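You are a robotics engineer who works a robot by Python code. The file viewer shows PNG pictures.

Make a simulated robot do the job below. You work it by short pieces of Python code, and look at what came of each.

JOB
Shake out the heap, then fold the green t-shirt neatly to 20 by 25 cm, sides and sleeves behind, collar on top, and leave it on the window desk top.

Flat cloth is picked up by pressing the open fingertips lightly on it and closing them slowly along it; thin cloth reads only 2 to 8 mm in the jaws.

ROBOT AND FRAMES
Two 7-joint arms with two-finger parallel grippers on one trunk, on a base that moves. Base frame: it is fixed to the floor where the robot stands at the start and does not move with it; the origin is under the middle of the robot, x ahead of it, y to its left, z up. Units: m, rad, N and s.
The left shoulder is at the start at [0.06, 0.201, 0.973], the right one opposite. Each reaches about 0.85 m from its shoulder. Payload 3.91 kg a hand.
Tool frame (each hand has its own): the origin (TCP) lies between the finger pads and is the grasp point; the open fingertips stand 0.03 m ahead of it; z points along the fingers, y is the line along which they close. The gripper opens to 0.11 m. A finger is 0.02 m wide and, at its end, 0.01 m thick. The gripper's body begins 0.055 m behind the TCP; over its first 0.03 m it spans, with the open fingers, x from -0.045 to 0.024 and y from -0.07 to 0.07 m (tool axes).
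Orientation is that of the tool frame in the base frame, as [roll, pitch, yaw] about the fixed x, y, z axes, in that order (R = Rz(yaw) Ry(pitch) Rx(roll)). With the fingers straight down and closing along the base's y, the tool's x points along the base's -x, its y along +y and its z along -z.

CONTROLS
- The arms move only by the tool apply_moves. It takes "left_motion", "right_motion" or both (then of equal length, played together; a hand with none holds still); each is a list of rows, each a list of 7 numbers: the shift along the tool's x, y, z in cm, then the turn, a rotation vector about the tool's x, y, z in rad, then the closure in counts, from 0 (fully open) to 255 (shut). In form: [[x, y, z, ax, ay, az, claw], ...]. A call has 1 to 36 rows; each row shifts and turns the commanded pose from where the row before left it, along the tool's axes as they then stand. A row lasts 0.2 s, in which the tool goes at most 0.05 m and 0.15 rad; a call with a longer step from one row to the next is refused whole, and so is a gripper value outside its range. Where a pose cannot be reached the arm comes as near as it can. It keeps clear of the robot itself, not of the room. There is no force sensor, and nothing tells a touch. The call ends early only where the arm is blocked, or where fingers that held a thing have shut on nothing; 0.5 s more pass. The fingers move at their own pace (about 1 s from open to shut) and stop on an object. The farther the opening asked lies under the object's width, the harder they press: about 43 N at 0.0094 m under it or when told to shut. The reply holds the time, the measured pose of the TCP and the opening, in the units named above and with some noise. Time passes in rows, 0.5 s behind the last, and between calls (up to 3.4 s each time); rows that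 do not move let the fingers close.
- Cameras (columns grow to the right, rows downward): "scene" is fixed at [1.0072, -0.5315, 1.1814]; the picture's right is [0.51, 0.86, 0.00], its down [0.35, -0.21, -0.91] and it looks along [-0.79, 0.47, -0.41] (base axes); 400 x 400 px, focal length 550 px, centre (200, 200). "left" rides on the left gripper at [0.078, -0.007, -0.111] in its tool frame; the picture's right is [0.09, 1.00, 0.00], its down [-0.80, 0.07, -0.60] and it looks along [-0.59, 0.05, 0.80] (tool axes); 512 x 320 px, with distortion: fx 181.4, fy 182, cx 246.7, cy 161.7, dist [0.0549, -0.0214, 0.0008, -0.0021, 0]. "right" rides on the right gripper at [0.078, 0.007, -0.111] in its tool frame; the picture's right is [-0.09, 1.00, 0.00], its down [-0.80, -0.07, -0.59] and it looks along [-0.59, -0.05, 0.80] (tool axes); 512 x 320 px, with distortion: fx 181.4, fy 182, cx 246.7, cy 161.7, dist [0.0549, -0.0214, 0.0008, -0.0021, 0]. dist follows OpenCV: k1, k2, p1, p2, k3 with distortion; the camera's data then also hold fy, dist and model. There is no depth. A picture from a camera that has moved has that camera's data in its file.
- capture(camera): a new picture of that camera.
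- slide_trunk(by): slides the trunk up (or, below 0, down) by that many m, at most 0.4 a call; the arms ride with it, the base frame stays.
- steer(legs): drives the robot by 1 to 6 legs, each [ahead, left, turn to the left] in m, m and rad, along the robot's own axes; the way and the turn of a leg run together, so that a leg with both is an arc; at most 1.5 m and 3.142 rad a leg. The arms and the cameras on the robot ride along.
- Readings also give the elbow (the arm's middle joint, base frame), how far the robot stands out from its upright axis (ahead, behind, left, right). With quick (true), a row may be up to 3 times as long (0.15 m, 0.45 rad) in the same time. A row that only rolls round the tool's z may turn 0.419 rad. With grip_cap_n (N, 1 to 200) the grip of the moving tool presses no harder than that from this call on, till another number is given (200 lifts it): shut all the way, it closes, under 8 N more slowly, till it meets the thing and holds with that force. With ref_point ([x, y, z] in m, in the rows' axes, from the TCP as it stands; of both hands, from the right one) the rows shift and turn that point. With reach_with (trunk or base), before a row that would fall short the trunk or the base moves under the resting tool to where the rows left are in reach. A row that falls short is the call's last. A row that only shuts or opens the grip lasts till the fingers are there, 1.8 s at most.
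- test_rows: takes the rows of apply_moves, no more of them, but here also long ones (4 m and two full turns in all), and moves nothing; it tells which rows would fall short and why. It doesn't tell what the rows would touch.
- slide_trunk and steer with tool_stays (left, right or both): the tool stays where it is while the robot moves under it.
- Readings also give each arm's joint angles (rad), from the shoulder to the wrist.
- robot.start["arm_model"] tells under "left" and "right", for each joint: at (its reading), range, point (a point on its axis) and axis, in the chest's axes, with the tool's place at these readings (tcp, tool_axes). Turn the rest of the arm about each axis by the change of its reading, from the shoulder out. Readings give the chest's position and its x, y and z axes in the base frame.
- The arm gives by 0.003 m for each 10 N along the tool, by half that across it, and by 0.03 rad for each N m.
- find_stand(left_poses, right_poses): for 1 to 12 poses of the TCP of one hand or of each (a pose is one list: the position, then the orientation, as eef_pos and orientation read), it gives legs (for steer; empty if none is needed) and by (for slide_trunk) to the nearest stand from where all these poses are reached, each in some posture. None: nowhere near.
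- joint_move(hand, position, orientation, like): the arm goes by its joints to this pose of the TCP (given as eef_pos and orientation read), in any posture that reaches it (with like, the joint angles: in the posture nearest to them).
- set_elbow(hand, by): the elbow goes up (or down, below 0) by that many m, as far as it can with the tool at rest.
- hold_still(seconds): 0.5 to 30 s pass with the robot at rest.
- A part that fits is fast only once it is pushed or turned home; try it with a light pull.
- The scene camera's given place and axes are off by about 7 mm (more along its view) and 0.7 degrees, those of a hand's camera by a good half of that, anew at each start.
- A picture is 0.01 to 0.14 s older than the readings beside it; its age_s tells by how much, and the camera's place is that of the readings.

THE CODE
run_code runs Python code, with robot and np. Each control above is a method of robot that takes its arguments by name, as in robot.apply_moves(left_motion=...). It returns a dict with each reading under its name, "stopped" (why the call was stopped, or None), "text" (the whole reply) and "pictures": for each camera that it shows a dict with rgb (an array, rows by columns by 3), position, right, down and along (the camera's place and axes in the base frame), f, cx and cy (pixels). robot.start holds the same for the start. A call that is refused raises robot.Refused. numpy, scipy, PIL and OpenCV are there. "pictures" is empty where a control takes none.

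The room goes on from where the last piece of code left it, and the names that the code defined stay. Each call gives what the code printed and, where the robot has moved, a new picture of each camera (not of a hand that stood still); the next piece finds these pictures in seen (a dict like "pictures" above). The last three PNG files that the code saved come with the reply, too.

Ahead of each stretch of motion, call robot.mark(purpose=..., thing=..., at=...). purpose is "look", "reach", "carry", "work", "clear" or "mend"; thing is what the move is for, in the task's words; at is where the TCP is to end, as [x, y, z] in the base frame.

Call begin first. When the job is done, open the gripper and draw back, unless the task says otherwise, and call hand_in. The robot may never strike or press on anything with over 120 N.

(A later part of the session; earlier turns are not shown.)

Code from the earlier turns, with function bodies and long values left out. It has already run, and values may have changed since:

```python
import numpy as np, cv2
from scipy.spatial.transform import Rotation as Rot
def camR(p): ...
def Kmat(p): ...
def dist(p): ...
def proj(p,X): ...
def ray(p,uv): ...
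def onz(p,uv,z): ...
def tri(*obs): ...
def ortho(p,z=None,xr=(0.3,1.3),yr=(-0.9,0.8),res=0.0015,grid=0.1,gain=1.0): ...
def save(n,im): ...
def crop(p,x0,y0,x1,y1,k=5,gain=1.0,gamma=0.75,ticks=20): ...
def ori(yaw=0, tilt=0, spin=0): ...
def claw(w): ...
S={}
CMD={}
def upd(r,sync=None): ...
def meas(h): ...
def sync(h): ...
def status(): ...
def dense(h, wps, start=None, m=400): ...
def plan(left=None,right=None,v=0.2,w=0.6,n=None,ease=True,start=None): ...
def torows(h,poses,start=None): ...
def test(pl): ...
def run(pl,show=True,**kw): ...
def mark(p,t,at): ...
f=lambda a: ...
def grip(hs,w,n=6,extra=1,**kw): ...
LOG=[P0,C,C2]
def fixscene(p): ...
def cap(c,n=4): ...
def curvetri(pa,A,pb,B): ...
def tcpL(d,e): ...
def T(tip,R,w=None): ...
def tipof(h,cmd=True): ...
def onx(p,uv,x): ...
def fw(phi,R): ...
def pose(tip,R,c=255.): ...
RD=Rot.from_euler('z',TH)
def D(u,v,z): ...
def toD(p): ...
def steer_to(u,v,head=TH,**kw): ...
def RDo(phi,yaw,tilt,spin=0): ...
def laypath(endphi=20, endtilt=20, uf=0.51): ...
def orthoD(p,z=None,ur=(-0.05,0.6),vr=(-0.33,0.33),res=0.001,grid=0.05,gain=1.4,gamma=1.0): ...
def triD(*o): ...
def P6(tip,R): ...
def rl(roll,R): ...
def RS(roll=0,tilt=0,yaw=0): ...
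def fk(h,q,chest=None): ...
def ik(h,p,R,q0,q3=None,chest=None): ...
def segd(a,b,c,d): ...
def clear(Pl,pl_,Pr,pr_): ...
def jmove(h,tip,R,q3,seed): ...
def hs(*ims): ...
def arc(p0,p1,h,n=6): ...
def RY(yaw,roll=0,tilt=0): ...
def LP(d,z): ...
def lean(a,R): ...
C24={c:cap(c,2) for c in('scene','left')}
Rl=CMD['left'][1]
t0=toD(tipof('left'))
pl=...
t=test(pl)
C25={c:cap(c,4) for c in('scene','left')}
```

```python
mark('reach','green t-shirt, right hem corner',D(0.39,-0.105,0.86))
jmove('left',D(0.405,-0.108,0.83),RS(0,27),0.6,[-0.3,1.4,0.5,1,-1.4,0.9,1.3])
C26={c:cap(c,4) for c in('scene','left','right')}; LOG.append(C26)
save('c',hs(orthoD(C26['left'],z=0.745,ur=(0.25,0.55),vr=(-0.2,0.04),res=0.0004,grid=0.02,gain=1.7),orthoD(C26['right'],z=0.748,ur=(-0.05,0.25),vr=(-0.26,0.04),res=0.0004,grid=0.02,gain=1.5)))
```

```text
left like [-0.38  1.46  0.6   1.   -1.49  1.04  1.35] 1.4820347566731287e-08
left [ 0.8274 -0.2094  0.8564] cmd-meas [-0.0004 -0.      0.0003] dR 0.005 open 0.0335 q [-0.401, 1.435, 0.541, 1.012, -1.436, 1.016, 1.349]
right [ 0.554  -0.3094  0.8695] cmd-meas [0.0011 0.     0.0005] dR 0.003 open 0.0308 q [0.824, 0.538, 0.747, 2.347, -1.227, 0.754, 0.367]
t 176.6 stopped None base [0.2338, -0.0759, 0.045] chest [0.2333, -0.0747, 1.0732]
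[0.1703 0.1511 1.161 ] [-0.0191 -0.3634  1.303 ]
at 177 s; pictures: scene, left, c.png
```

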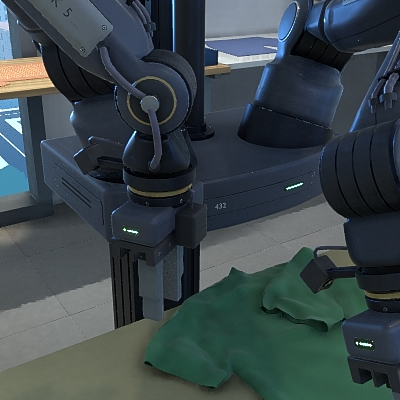

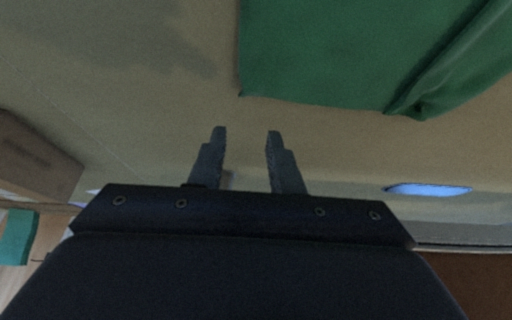

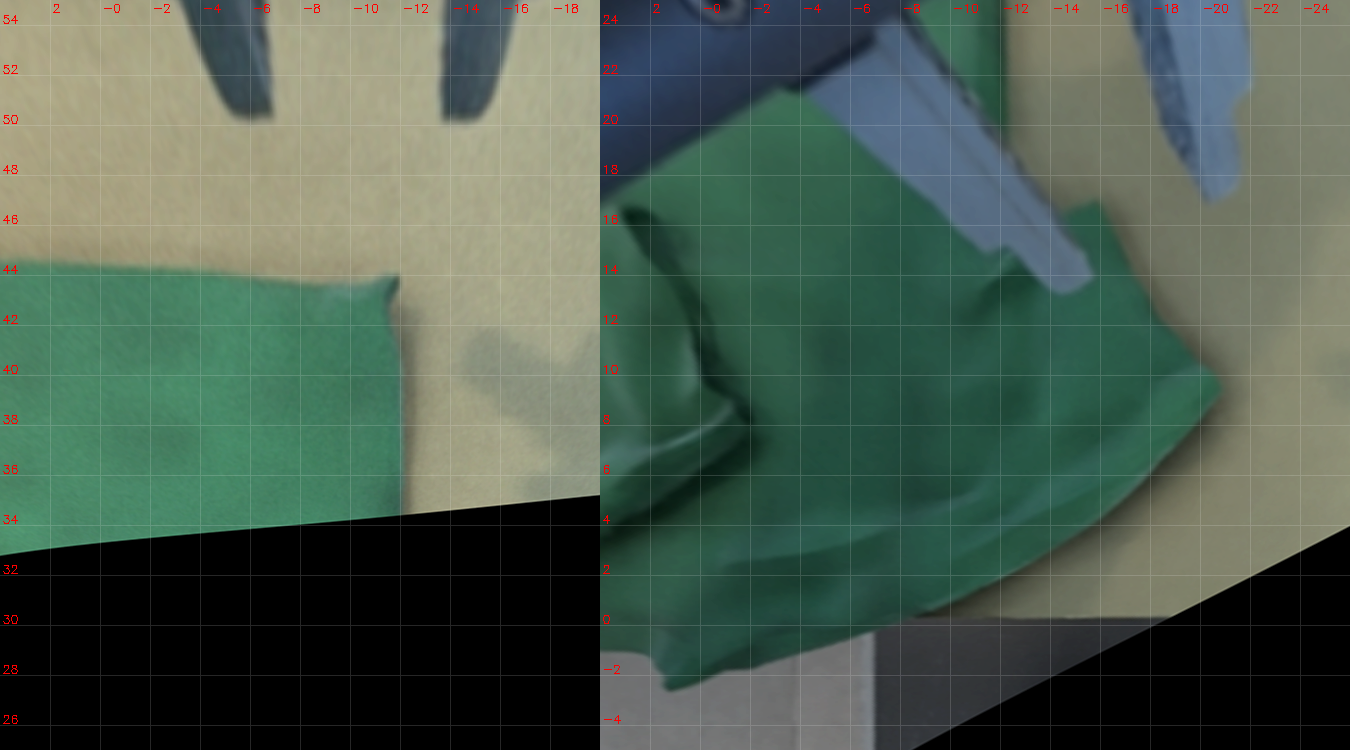

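```python
a=np.array([-0.574,0.819]); e1=np.array([0.111,-0.191])
def SP(d,z): q=e1+a*d; return D(q[0],q[1],z)
mark('reach','green t-shirt, right sleeve and right hem corner',SP(0.008,0.773))
RLs=RS(0,27); RRs=RY(35)
pl=plan(left=[T(D(0.415,-0.111,0.78),RLs,0.032),T(D(0.417,-0.111,0.745),RLs,0.032)],right=[T(SP(0.008,0.78),RRs,0.03),T(SP(0.008,0.7425),RRs,0.03)],v=0.07)
t=test(pl); assert 'every row' in t['text']
run(pl)
C19={c:cap(c,2) for c in('left','right')}
a1=hs(crop(C19['left'],190,90,310,190,5,1.7,gamma=1.0,ticks=20),crop(C19['right'],190,90,310,190,5,1.7,gamma=1.0,ticks=20))
pl=plan(left=[T(D(0.417,-0.099,0.745),RLs,0.0)],right=[T(SP(0.02,0.7425),RRs,0.0)],n=8,ease=False)
for h in pl: pl[h].append(pl[h][-1])
run(pl)
C19={c:cap(c,2) for c in('left','right')}
a2=hs(crop(C19['left'],190,90,310,190,5,1.7,gamma=1.0,ticks=20),crop(C19['right'],190,90,310,190,5,1.7,gamma=1.0,ticks=20))
save('a',np.vstack([a1,a2]))
```

```text
every row is in reach
left [ 0.8397 -0.2125  0.773 ] cmd-meas [-0.0005  0.0006 -0.0013] dR 0.005 open 0.0335 q [-0.403, 1.618, 0.469, 0.86, -1.463, 0.906, 1.346]
right [ 0.5451 -0.2991  0.7734] cmd-meas [ 0.0009 -0.0001 -0.0009] dR 0.006 open 0.0304 q [0.728, 0.88, 0.494, 2.316, -1.763, 0.703, 0.726]
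t 178.9 stopped None base [0.2338, -0.0759, 0.045] chest [0.2331, -0.0747, 1.0734]
left [ 0.8388 -0.2006  0.7729] cmd-meas [-0.0002  0.0007 -0.0012] dR 0.002 open 0.0031 q [-0.372, 1.593, 0.476, 0.918, -1.497, 0.897, 1.372]
right [ 0.5384 -0.2905  0.7737] cmd-meas [ 0.0002  0.0008 -0.0012] dR 0.008 open 0.0027 q [0.721, 0.899, 0.511, 2.342, -1.805, 0.733, 0.801]
t 180.9 stopped None base [0.2338, -0.076, 0.045] chest [0.2331, -0.0747, 1.0729]
at 181 s; pictures: scene, right, left, a.png
```

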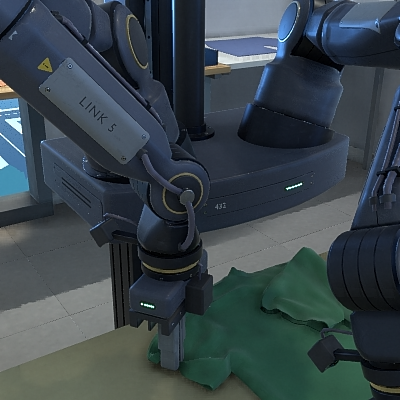

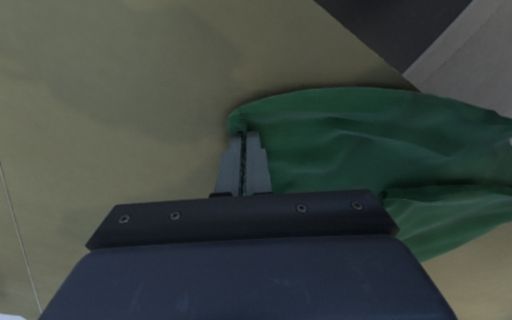

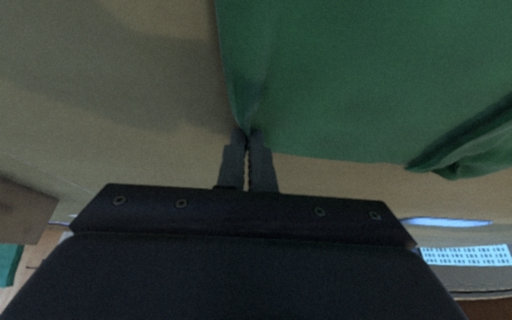

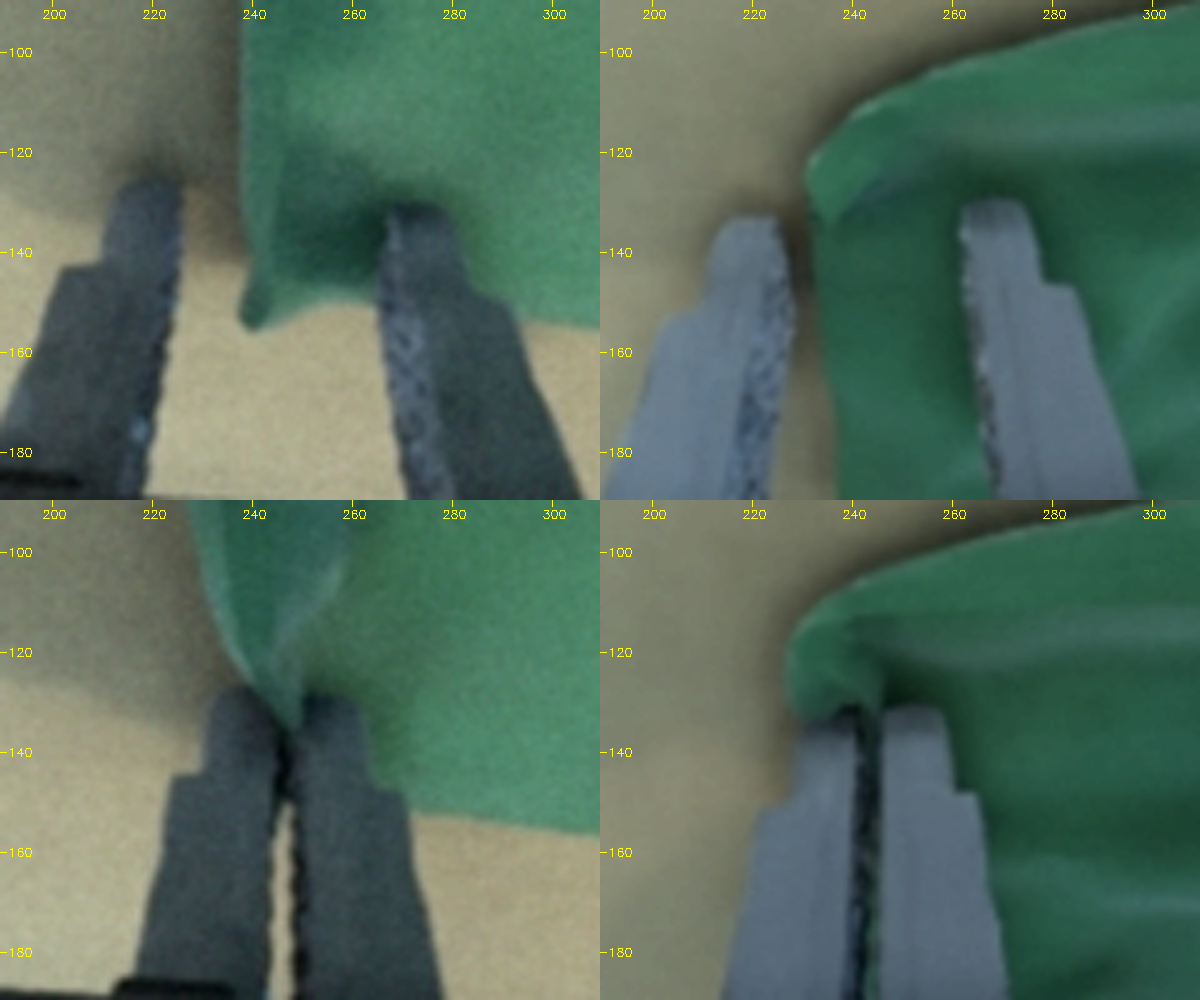

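```python
ra=arc(toD(tipof('right')),[0.1,0.066,0.764],0.092); la=arc(toD(tipof('left')),[0.418,-0.011,0.757],0.034)
for ro,rl_,ye in((-28,-30,-20),(-22,-28,-15),(-15,-26,-10),(-10,-22,0)):
    pl=plan(right=[T(D(*q),RY(35+(ye-35)*f,ro*f)) for q,f in ra],left=[T(D(*q),RS(rl_*f,27)) for q,f in la],v=0.1,w=0.5)
    t=test(pl)
    if 'every row' in t['text']: break
print(ro,rl_,ye)
assert 'every row' in t['text']
mark('work','fold the right side and sleeve of the green t-shirt onto its back',pl['right'][-1][0])
run(pl)
C27={c:cap(c,3) for c in('scene','left','right')}
save('a',crop(C27['scene'],80,220,400,400,4,1.4,gamma=0.85))
save('b',hs(orthoD(C27['left'],z=0.75,gain=1.7,vr=(-0.15,0.2),res=0.0007),orthoD(C27['right'],z=0.75,gain=1.7,vr=(-0.15,0.2),res=0.0007)))
```

```text
every row is in reach
-28 -30 -20
left [ 0.8357 -0.0979  0.7803] cmd-meas [-0.0009 -0.0007 -0.0002] dR 0.001 open 0.0031 q [0.087, 1.354, 0.499, 1.412, -1.881, 0.305, 1.77]
right [ 0.5314 -0.0356  0.7899] cmd-meas [ 0.0006 -0.0003  0.0006] dR 0.002 open 0.0027 q [-0.293, 1.396, 0.585, 1.705, -1.094, 1.358, 2.002]
t 185.4 stopped None base [0.2338, -0.0759, 0.045] chest [0.2338, -0.0729, 1.0725]
at 185 s; pictures: scene, right, left, a.png, b.png
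```

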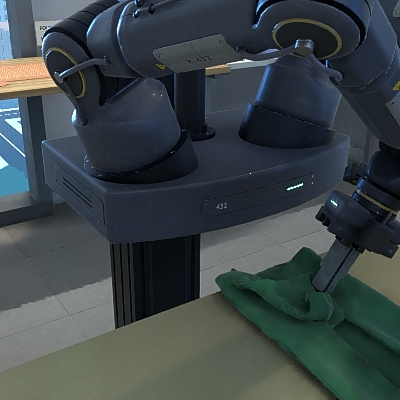

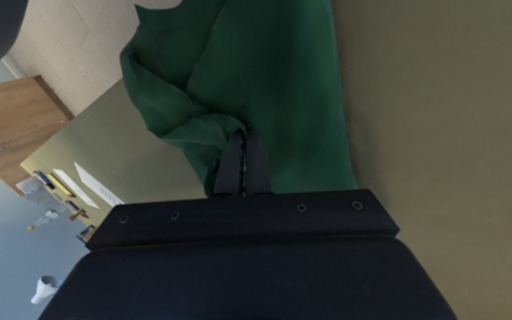

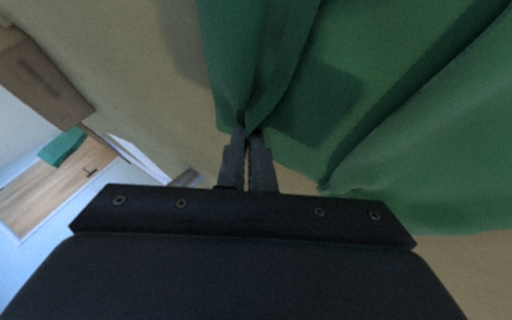

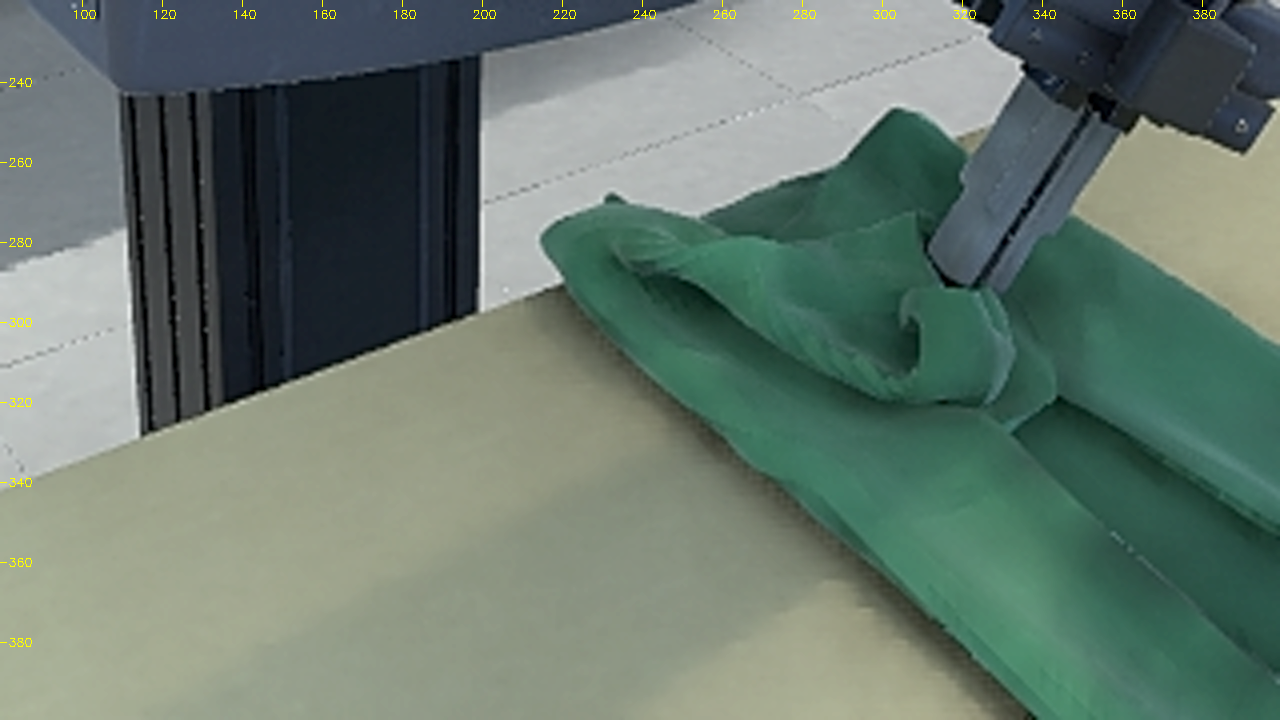

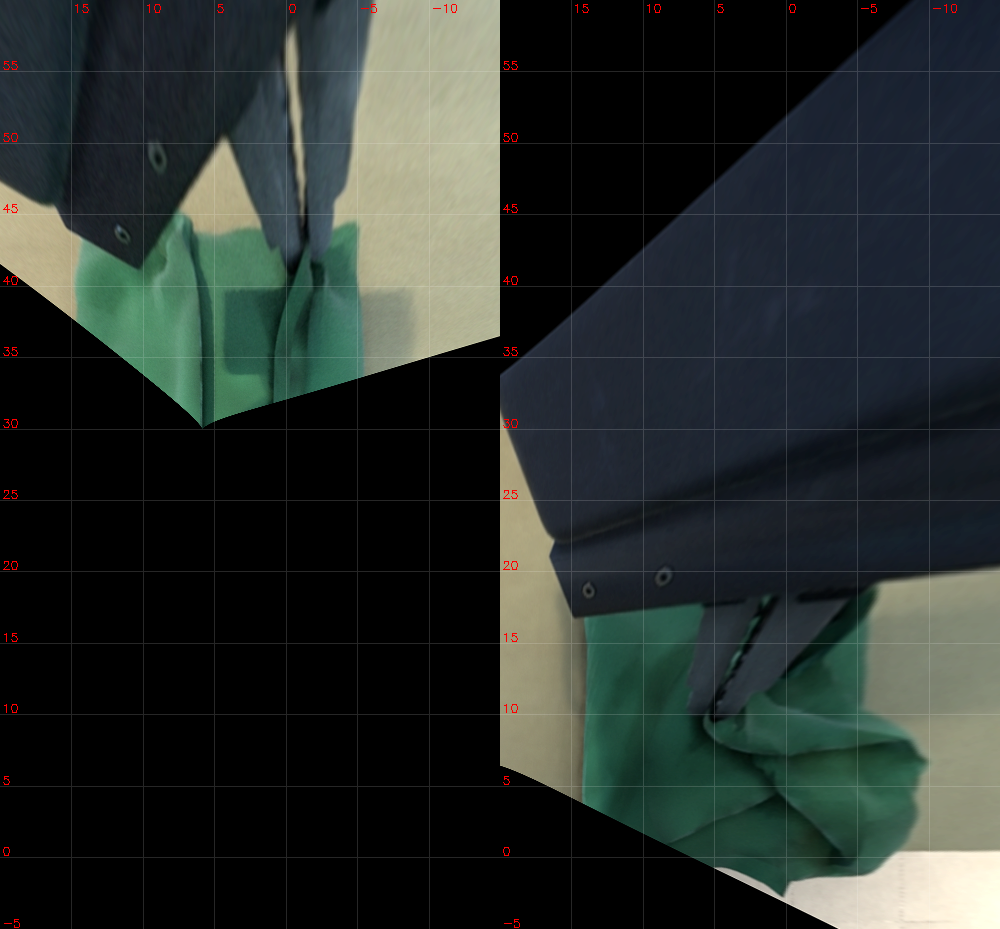

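```python
sc=C27['scene']
for q in[(215,278),(240,312),(268,339),(300,364),(337,399)]: print(q,toD(onz(sc,q,0.745)),toD(onz(sc,q,0.755)))
save('a',crop(sc,205,240,365,345,8,1.7,gamma=1.0,ticks=10))
save('b',crop(C27['right'],110,0,290,200,6,2.2,gamma=0.9,ticks=10))
```

```text
(215, 278) [-0.0267 -0.0277  0.745 ] [-0.0134 -0.0371  0.755 ]
(240, 312) [ 0.0639 -0.0493  0.745 ] [ 0.0752 -0.0582  0.755 ]
(268, 339) [ 0.1299 -0.0551  0.745 ] [ 0.1397 -0.0638  0.755 ]
(300, 364) [ 0.1871 -0.0537  0.745 ] [ 0.1955 -0.0625  0.755 ]
(337, 399) [ 0.2514 -0.0592  0.745 ] [ 0.2584 -0.0679  0.755 ]
at 185 s; pictures: a.png, b.png
```

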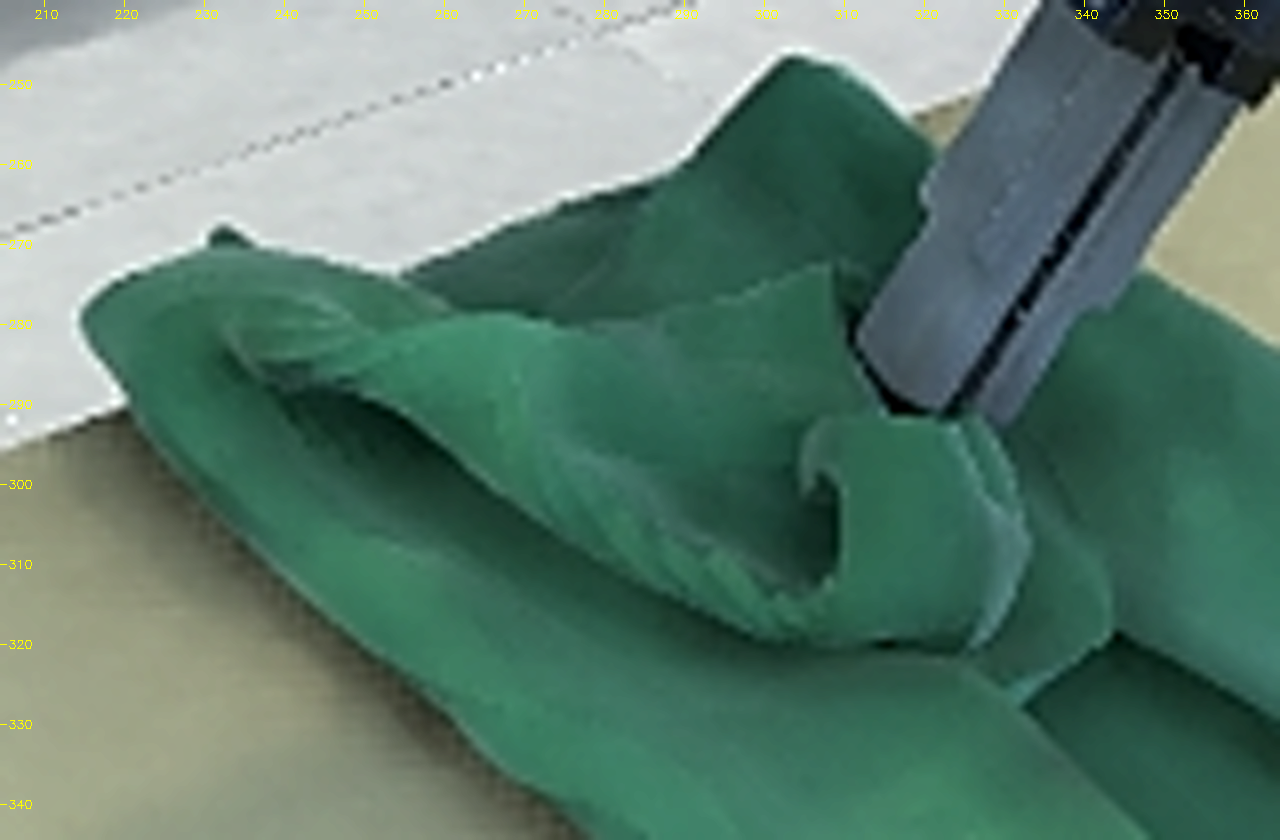

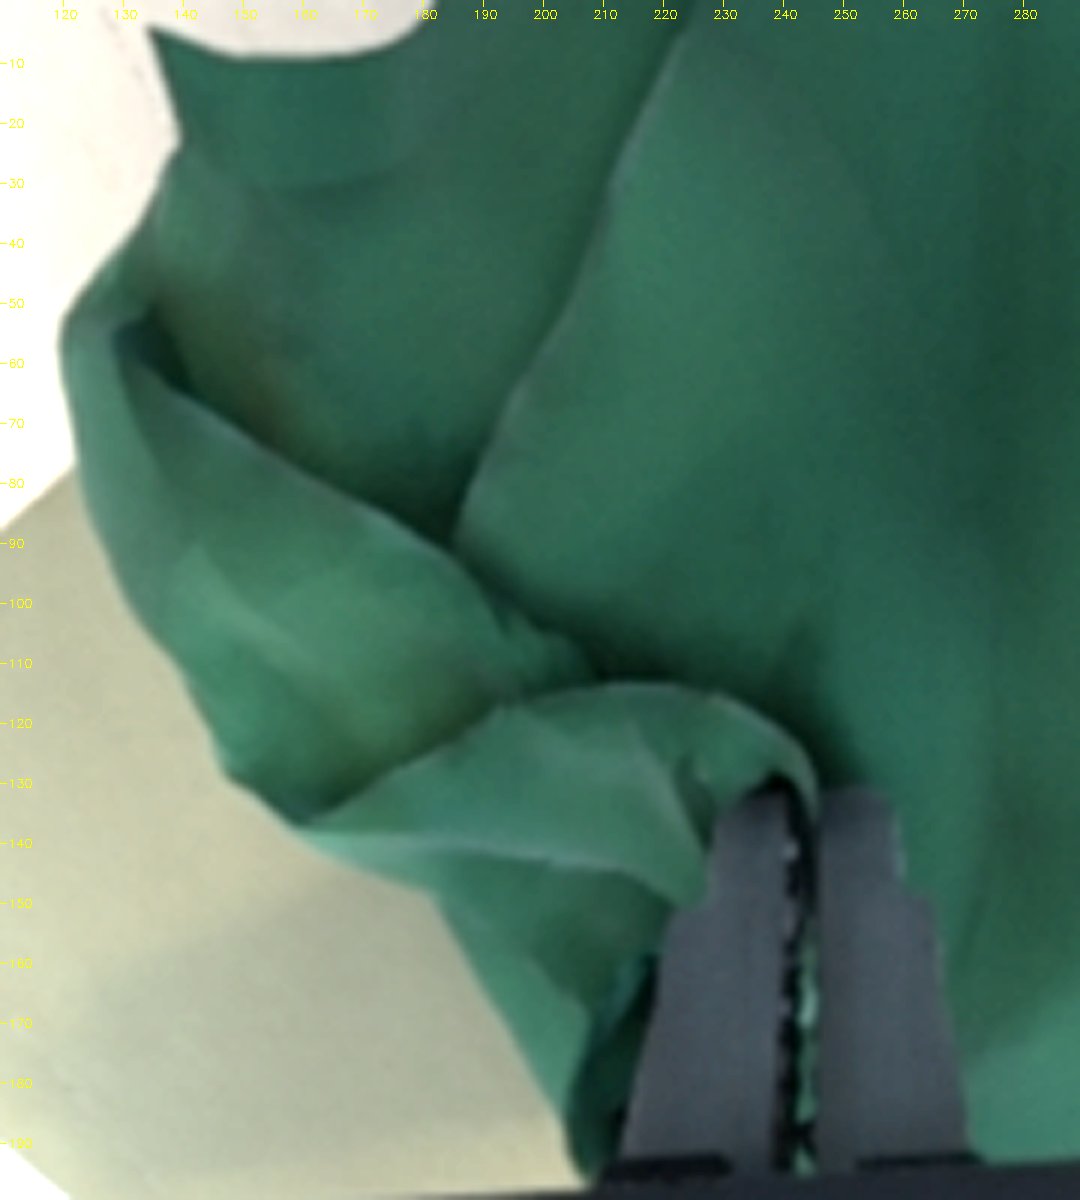

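```python
sc,Rr=C27['scene'],C27['right']
print('neck',triD((sc,(232,268)),(Rr,(134.5,4))))
print('sh corner',triD((sc,(215,279)),(Rr,(120,57))))
print('tip?',triD((sc,(308,273)),(Rr,(228,116))))
curvetri(sc,[(235,274),(250,279),(268,279),(285,280),(300,275)],Rr,[(122,55),(123,80),(135,108),(147,128),(160,137),(190,118),(215,113),(235,118)])
print()
curvetri(sc,[(238,286),(255,291),(275,305),(298,318),(322,318)],Rr,[(130,58),(160,80),(185,92),(205,108)])
print(toD(np.array([0.47,-0.16,0.76])))
def epi(pa,a,pb):
    d=ray(pa,a); return [(round(z,3),toD(onz(pa,a,z)).round(3)[:2],proj(pb,onz(pa,a,z))[0].round(0)) for z in(0.75,0.76,0.77,0.78,0.79)]
for q in[(236,283),(266,279),(280,305),(300,318),(308,273),(306,293),(332,306)]: print(q,epi(sc,q,Rr))
```

```text
neck (array([-0.027 ,  0.0043,  0.7516]), [array([0.1, 0.2]), array([-0.4, -0.3])])
sh corner (array([-0.0053, -0.0429,  0.7596]), [array([-0.1, -0.1]), array([0.3, 0.1])])
tip? (array([0.0746, 0.0643, 0.7737]), [array([0.6, 0.3]), array([-1.1, -0.6])])
(235, 274) [ 0.4587 -0.1496  0.7799] [128.  92.] [array([-0.1, -0.1]), array([0.2, 0.1])]
(250, 279) [ 0.489  -0.1455  0.7862] [144. 123.] [array([0. , 0.1]), array([-0.1, -0. ])]
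(268, 279) [ 0.5041 -0.1266  0.7883] [162. 136.] [array([0.1, 0.1]), array([-0.1, -0. ])]
(285, 280) [ 0.4979 -0.0914  0.7725] [193. 117.] [array([-0.1, -0.1]), array([0.2, 0.1])]
(300, 275) [ 0.4986 -0.0645  0.7724] [215. 113.] [array([0.1, 0.1]), array([-0.2, -0.1])]

(238, 286) [ 0.4525 -0.1392  0.7532] [153.  75.] [array([0.1, 0.1]), array([-0.2, -0.1])]
(255, 291) [ 0.4703 -0.1219  0.749 ] [176.  88.] [array([-0.,  0.]), array([0., 0.])]
(275, 305) [ 0.4989 -0.1078  0.7374] [205. 108.] [array([-0.3, -0.2]), array([0.4, 0.2])]
(298, 318) [ 0.513  -0.0974  0.7324] [205. 108.] [array([-11.4,  -7.4]), array([15.3,  9.1])]
(322, 318) [ 0.5224 -0.0787  0.7406] [205. 108.] [array([-20.2, -12.9]), array([27.6, 17.6])]
[ 0.0371 -0.0418  0.76  ]
(236, 283) [(0.75, array([ 0.008, -0.015]), array([151.,  59.])), (0.76, array([ 0.021, -0.024]), array([146.,  79.])), (0.77, array([ 0.034, -0.034]), array([141.,  97.])), (0.78, array([ 0.046, -0.044]), array([136., 115.])), (0.79, array([ 0.059, -0.054]), array([131., 131.]))]
(266, 279) [(0.75, array([0.024, 0.029]), array([187.,  59.])), (0.76, array([0.036, 0.018]), array([179.,  80.])), (0.77, array([0.049, 0.008]), array([172., 101.])), (0.78, array([ 0.061, -0.003]), array([165., 120.])), (0.79, array([ 0.073, -0.014]), array([158., 138.]))]
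(280, 305) [(0.75, array([0.087, 0.002]), array([202., 129.])), (0.76, array([ 0.097, -0.008]), array([195., 144.])), (0.77, array([ 0.108, -0.018]), array([189., 157.])), (0.78, array([ 0.119, -0.029]), array([182., 170.])), (0.79, array([ 0.13 , -0.039]), array([176., 183.]))]
(300, 318) [(0.75, array([0.124, 0.004]), array([219., 158.])), (0.76, array([ 0.134, -0.006]), array([212., 170.])), (0.77, array([ 0.144, -0.016]), array([205., 181.])), (0.78, array([ 0.154, -0.027]), array([198., 193.])), (0.79, array([ 0.164, -0.037]), array([191., 204.]))]
(308, 273) [(0.75, array([0.045, 0.093]), array([257.,  55.])), (0.76, array([0.057, 0.081]), array([243.,  82.])), (0.77, array([0.069, 0.069]), array([231., 106.])), (0.78, array([0.081, 0.056]), array([219., 128.])), (0.79, array([0.093, 0.044]), array([208., 148.]))]
(306, 293) [(0.75, array([0.084, 0.053]), array([236., 118.])), (0.76, array([0.095, 0.041]), array([226., 135.])), (0.77, array([0.106, 0.03 ]), array([217., 151.])), (0.78, array([0.117, 0.018]), array([208., 167.])), (0.79, array([0.128, 0.007]), array([200., 181.]))]
(332, 306) [(0.75, array([0.128, 0.06 ]), array([258., 156.])), (0.76, array([0.137, 0.048]), array([249., 170.])), (0.77, array([0.147, 0.037]), array([239., 184.])), (0.78, array([0.157, 0.025]), array([230., 197.])), (0.79, array([0.167, 0.014]), array([221., 209.]))]
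at 185 s; pictures: none, as the robot has not moved
```

```python
mark('work','green t-shirt, draw the right sleeve flat across the back',D(0.106,0.11,0.79))
Rl=CMD['left'][1]
for ro,ye in((-36,-25),(-28,-20),(-20,-20),(-12,-20)):
    pl=plan(right=[T(D(0.102,0.08,0.775),RY((ye-20)/2,(ro-28)/2)),T(D(0.106,0.094,0.765),RY(ye,ro))],
            left=[T(D(0.418,-0.009,0.758),Rl),T(D(0.418,-0.008,0.758),Rl)],v=0.04,w=0.3)
    t=test(pl)
    if 'every row' in t['text']: break
print(ro,ye); assert 'every row' in t['text']
run(pl)
C28={c:cap(c,3) for c in('scene','right')}
save('a',crop(C28['scene'],205,240,385,365,7,1.7,gamma=1.0,ticks=10))
save('b',crop(C28['right'],90,0,330,200,5,2.2,gamma=0.9,ticks=10))
```

```text
every row is in reach
-36 -25
left [ 0.8354 -0.0953  0.7814] cmd-meas [-0.0007 -0.0003 -0.0003] dR 0.001 open 0.0031 q [0.093, 1.349, 0.499, 1.419, -1.881, 0.304, 1.768]
right [ 0.5389 -0.0048  0.7893] cmd-meas [ 0.0002  0.     -0.    ] dR 0.004 open 0.0027 q [-0.382, 1.501, 0.572, 1.459, -0.967, 1.52, 1.963]
t 187.3 stopped None base [0.2338, -0.0759, 0.045] chest [0.2338, -0.0727, 1.0725]
at 187 s; pictures: scene, right, a.png, b.png
```

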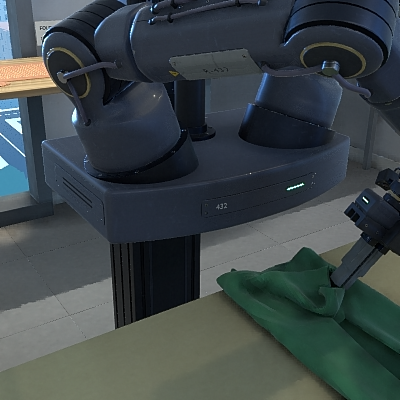

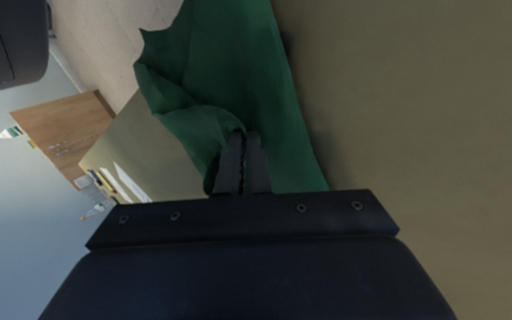

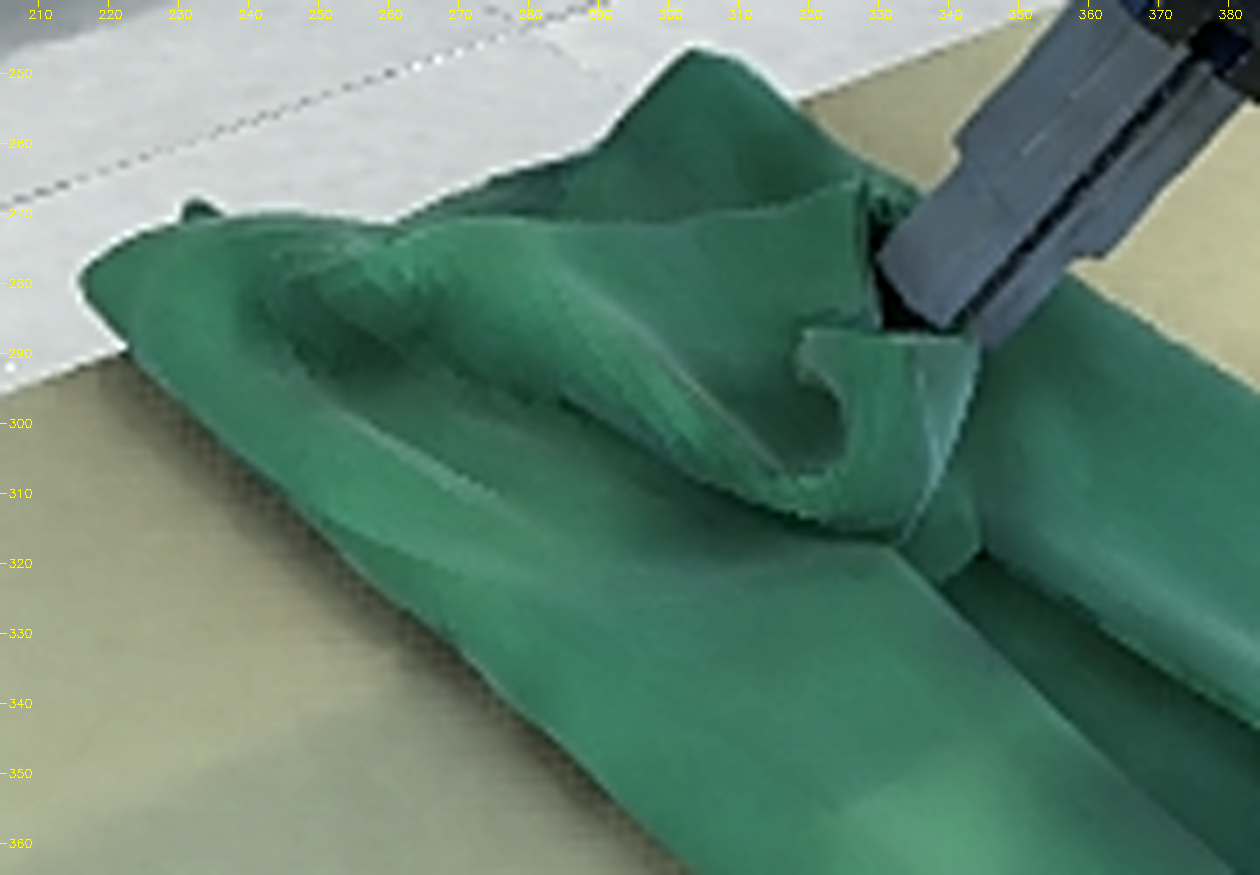

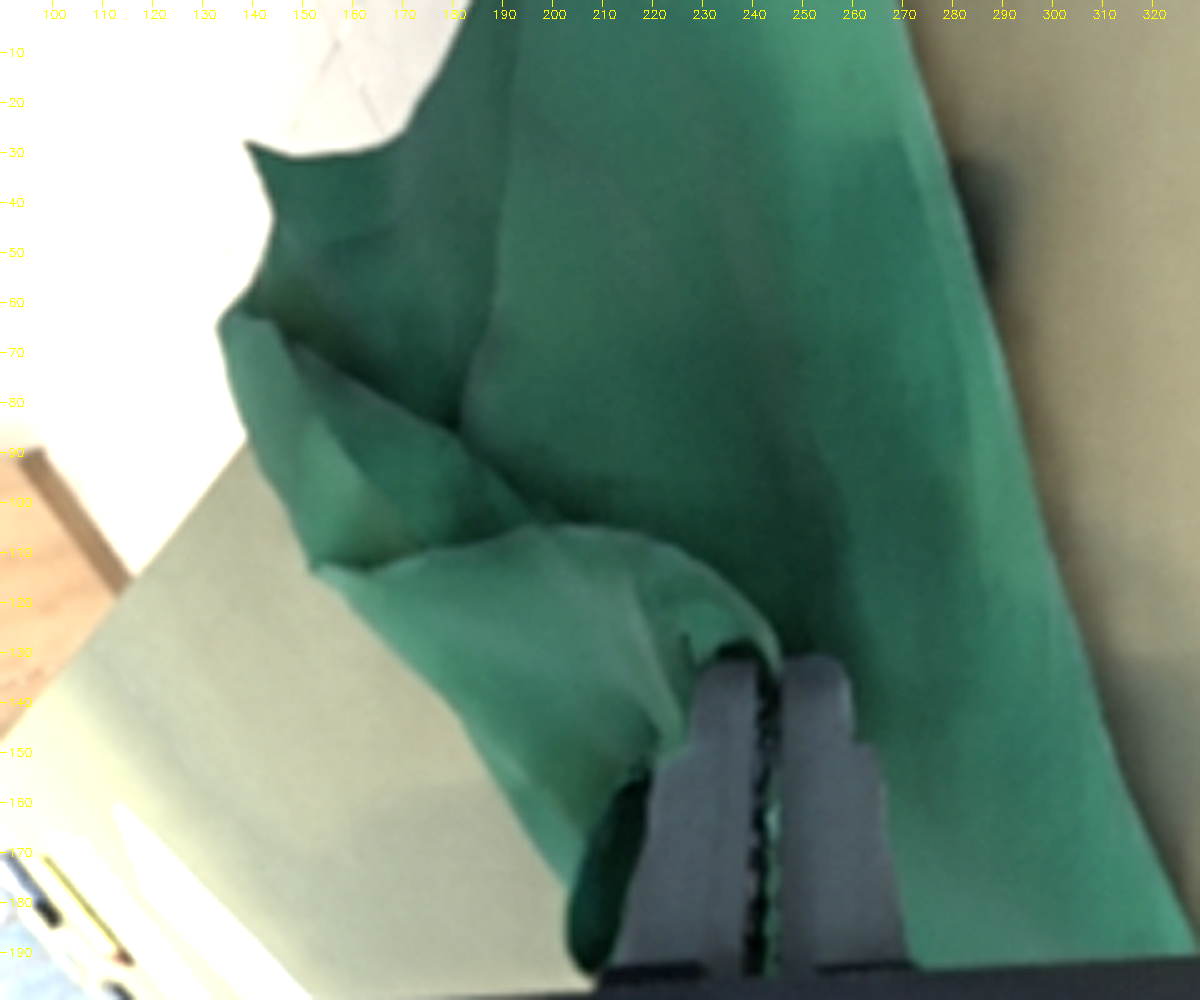

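```python
mark('clear','green t-shirt, right side',D(0.1,0.02,0.95))
Rl,Rr_=CMD['left'][1],CMD['right'][1]
pl=plan(left=[T(D(0.418,-0.007,0.761),Rl,0.02)],right=[T(D(0.106,0.094,0.766),Rr_,0.02)],n=3,ease=False); run(pl,show=False)
pl=plan(left=[T(D(0.418,0.025,0.763),Rl,0.022),T(D(0.416,0.05,0.80),RS(-25,25),0.03),T(D(0.36,0.13,0.95),RS(-3,8),0.05)],
        right=[T(D(0.109,0.115,0.767),Rr_,0.022),T(D(0.112,0.115,0.81),RY(-22,-26),0.03),T(D(0.09,-0.02,0.94),RY(0,0),0.05)],v=0.1)
t=test(pl); assert 'every row' in t['text']
run(pl)
C29={c:cap(c,4) for c in('scene','left','right')}; LOG.append(C29)
save('a',crop(C29['scene'],205,235,400,385,6,1.7,gamma=1.0,ticks=10))
save('b',hs(orthoD(C29['left'],z=0.75,gain=1.7,vr=(-0.15,0.2),ur=(-0.06,0.5),res=0.0006),orthoD(C29['right'],z=0.75,gain=1.7,vr=(-0.15,0.2),ur=(-0.06,0.5),res=0.0006)))
```

```text
every row is in reach
left [0.7806 0.0278 0.9792] cmd-meas [-0.0004  0.0004  0.0005] dR 0.002 open 0.0503 q [0.127, 0.881, 0.728, 1.433, -0.969, 1.18, 0.85]
right [ 0.5215 -0.1358  0.9699] cmd-meas [0.0003 0.0001 0.0001] dR 0.006 open 0.0495 q [0.356, 0.656, 1.182, 2.265, -0.944, 1.166, 1.47]
t 191.7 stopped None base [0.2338, -0.0759, 0.045] chest [0.2333, -0.0734, 1.072]
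at 192 s; pictures: scene, right, left, a.png, b.png
```

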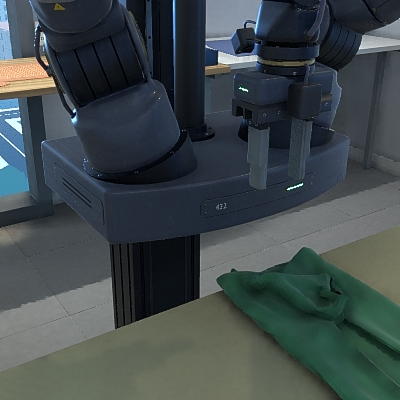

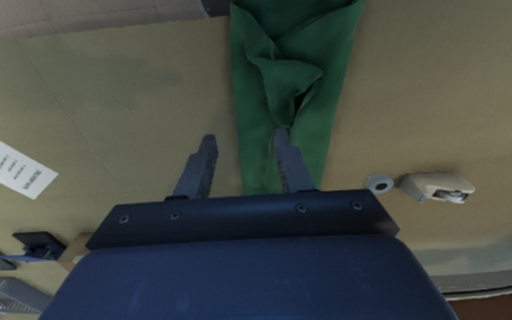

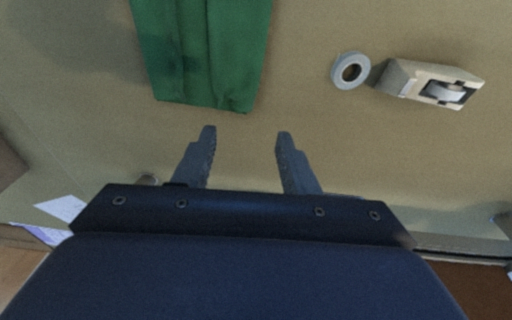

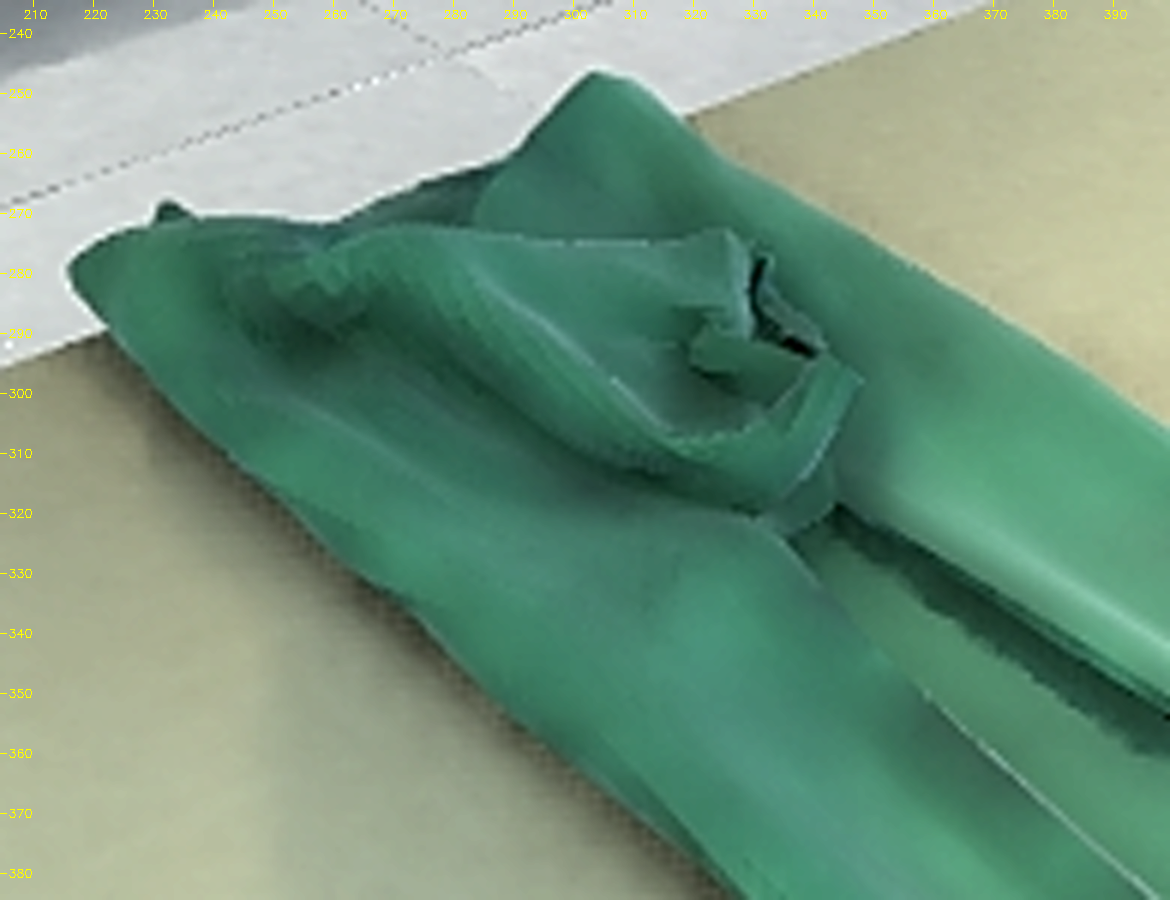

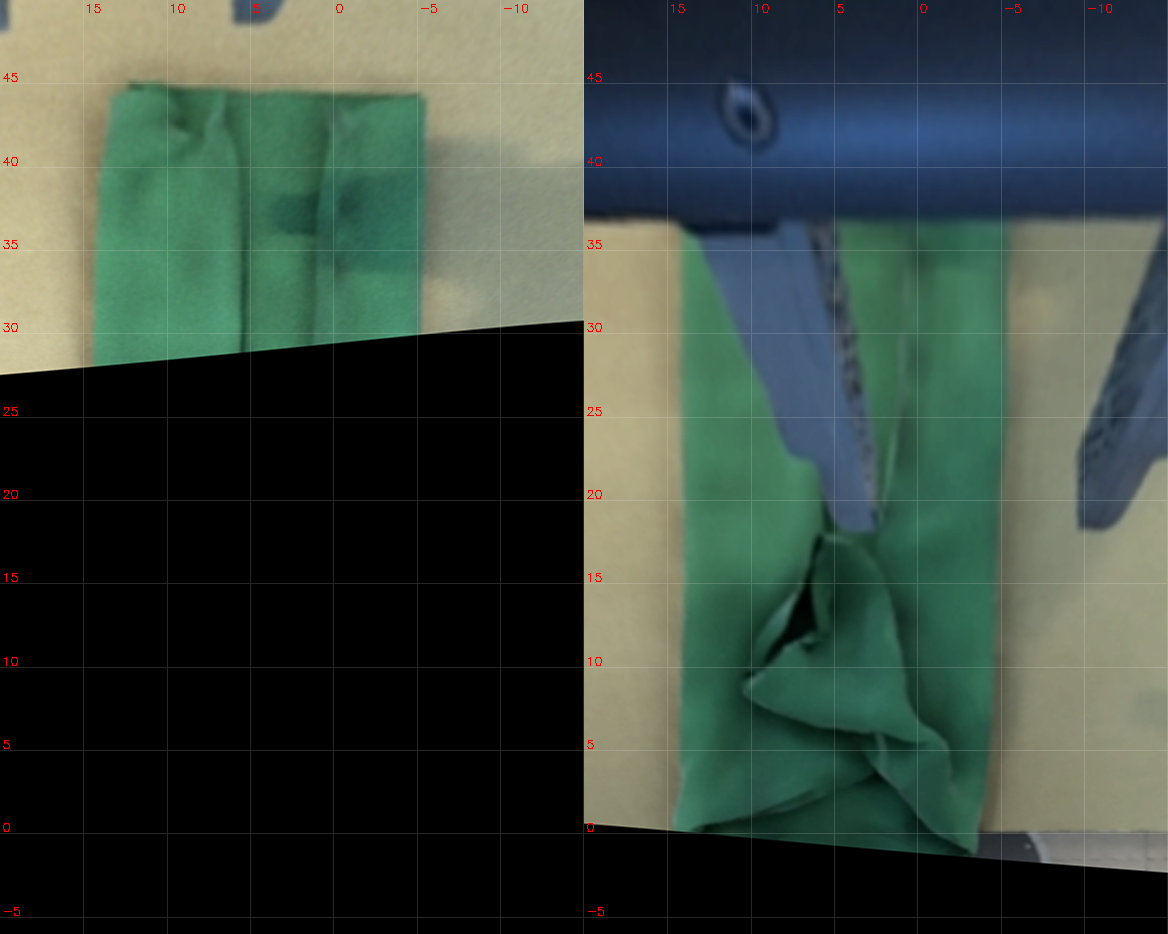

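```python
C29['right']=cap('right',8)
save('a',crop(C29['right'],220,0,375,140,8,2.3,gamma=1.0,ticks=10))
sc,Rr=C29['scene'],C29['right']
def epi(pa,a,pb,zs=(0.75,0.76,0.77,0.78)):
    return [(z,toD(onz(pa,a,z)).round(3)[:2].tolist(),proj(pb,onz(pa,a,z))[0].round(0).tolist()) for z in zs]
for q in[(216,279),(240,271),(257,278),(268,273),(285,282),(315,307),(325,273),(347,297),(332,320),(304,247)]: print(q,epi(sc,q,Rr))
```

```text
(216, 279) [(0.75, [-0.017, -0.033], [231.0, -3.0]), (0.76, [-0.004, -0.042], [225.0, 10.0]), (0.77, [0.01, -0.052], [219.0, 24.0]), (0.78, [0.023, -0.061], [213.0, 37.0])]
(240, 271) [(0.75, [-0.016, 0.011], [263.0, -6.0]), (0.76, [-0.002, 0.001], [256.0, 8.0]), (0.77, [0.011, -0.01], [249.0, 22.0]), (0.78, [0.024, -0.02], [243.0, 35.0])]
(257, 278) [(0.75, [0.014, 0.02], [270.0, 22.0]), (0.76, [0.027, 0.009], [264.0, 35.0]), (0.77, [0.039, -0.001], [257.0, 47.0]), (0.78, [0.052, -0.012], [250.0, 59.0])]
(268, 273) [(0.75, [0.012, 0.043], [286.0, 19.0]), (0.76, [0.025, 0.032], [279.0, 31.0]), (0.77, [0.037, 0.02], [272.0, 43.0]), (0.78, [0.05, 0.009], [265.0, 56.0])]
(285, 282) [(0.75, [0.046, 0.047], [288.0, 47.0]), (0.76, [0.057, 0.036], [282.0, 58.0]), (0.77, [0.069, 0.025], [275.0, 68.0]), (0.78, [0.081, 0.013], [268.0, 79.0])]
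(315, 307) [(0.75, [0.116, 0.039], [281.0, 95.0]), (0.76, [0.127, 0.028], [276.0, 103.0]), (0.77, [0.137, 0.017], [270.0, 111.0]), (0.78, [0.147, 0.006], [264.0, 120.0])]
(325, 273) [(0.75, [0.06, 0.115], [332.0, 53.0]), (0.76, [0.071, 0.102], [324.0, 63.0]), (0.77, [0.083, 0.089], [317.0, 74.0]), (0.78, [0.094, 0.076], [309.0, 84.0])]
(347, 297) [(0.75, [0.123, 0.094], [312.0, 96.0]), (0.76, [0.133, 0.081], [306.0, 104.0]), (0.77, [0.143, 0.069], [300.0, 113.0]), (0.78, [0.153, 0.057], [293.0, 121.0])]
(332, 320) [(0.75, [0.15, 0.036], [279.0, 113.0]), (0.76, [0.16, 0.025], [274.0, 121.0]), (0.77, [0.169, 0.014], [269.0, 128.0]), (0.78, [0.179, 0.003], [264.0, 136.0])]
(304, 247) [(0.75, [-0.019, 0.146], [369.0, -22.0]), (0.76, [-0.006, 0.132], [359.0, -8.0]), (0.77, [0.008, 0.119], [349.0, 7.0]), (0.78, [0.021, 0.105], [339.0, 21.0])]
at 192 s; pictures: a.png
```

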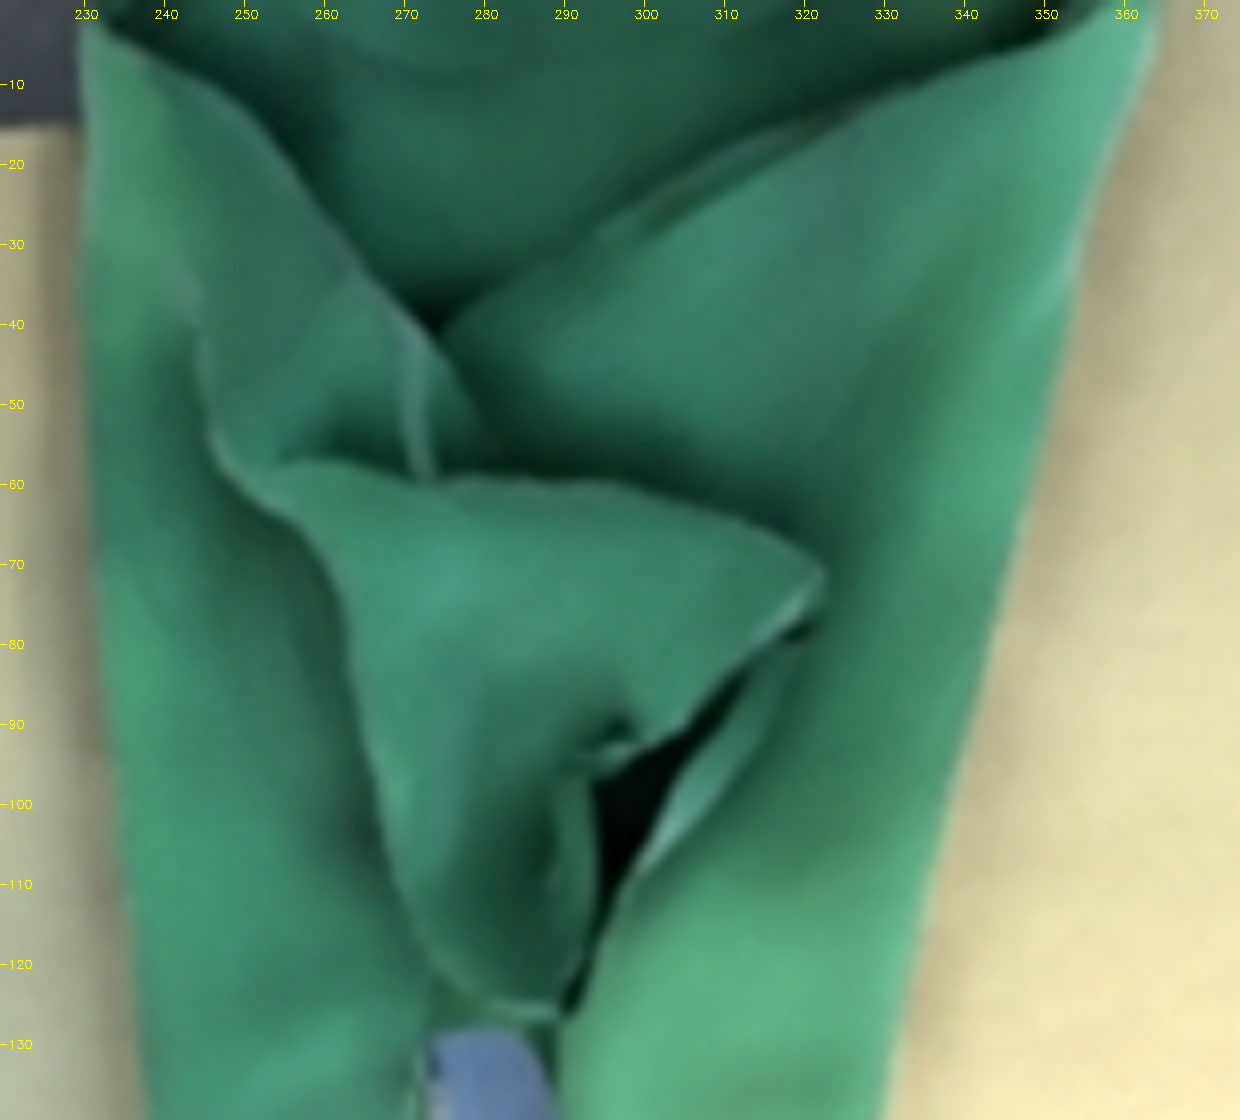

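```python
mark('mend','green t-shirt, kink in the right sleeve',D(0.06,-0.03,0.83))
steer_to(-0.24,0.05)
K0=np.array([0.041,-0.004]); m=np.array([-0.67,0.74])
def KP(d,z): q=K0+m*d; return D(q[0],q[1],z)
RK=lean(6,RY(42,22))
pl=plan(right=[T(KP(0,0.768)-RK.apply([0,0,0.05]),RK,0.04)],v=0.14)
t=test(pl); assert 'every row' in t['text']
run(pl)
C30={c:cap(c,4) for c in('scene','right')}; LOG.append(C30)
save('b',crop(C30['right'],160,0,360,200,6,2.2,gamma=1.0,ticks=10))
```

```text
left [0.7365 0.0232 0.9793] cmd-meas [0. 0. 0.] dR 0.0 open 0.0503 q [0.127, 0.881, 0.728, 1.433, -0.967, 1.18, 0.85]
right [ 0.4779 -0.1408  0.9698] cmd-meas [0. 0. 0.] dR 0.0 open 0.0495 q [0.358, 0.658, 1.182, 2.264, -0.941, 1.166, 1.466]
t 193.1 stopped None base [0.1876, -0.0827, 0.054] chest [0.1894, -0.0791, 1.072]
every row is in reach
left [0.7365 0.0229 0.9794] cmd-meas [ 0.      0.0003 -0.0001] dR 0.0 open 0.0503 q [0.127, 0.88, 0.728, 1.435, -0.967, 1.178, 0.85]
right [ 0.5006 -0.1439  0.8394] cmd-meas [0.0003 0.0009 0.0003] dR 0.006 open 0.0406 q [0.67, 1.201, 1.016, 2.087, -1.117, 1.091, 0.431]
t 195.3 stopped None base [0.1877, -0.0827, 0.054] chest [0.1896, -0.0794, 1.0721]
at 195 s; pictures: scene, right, left, b.png
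```

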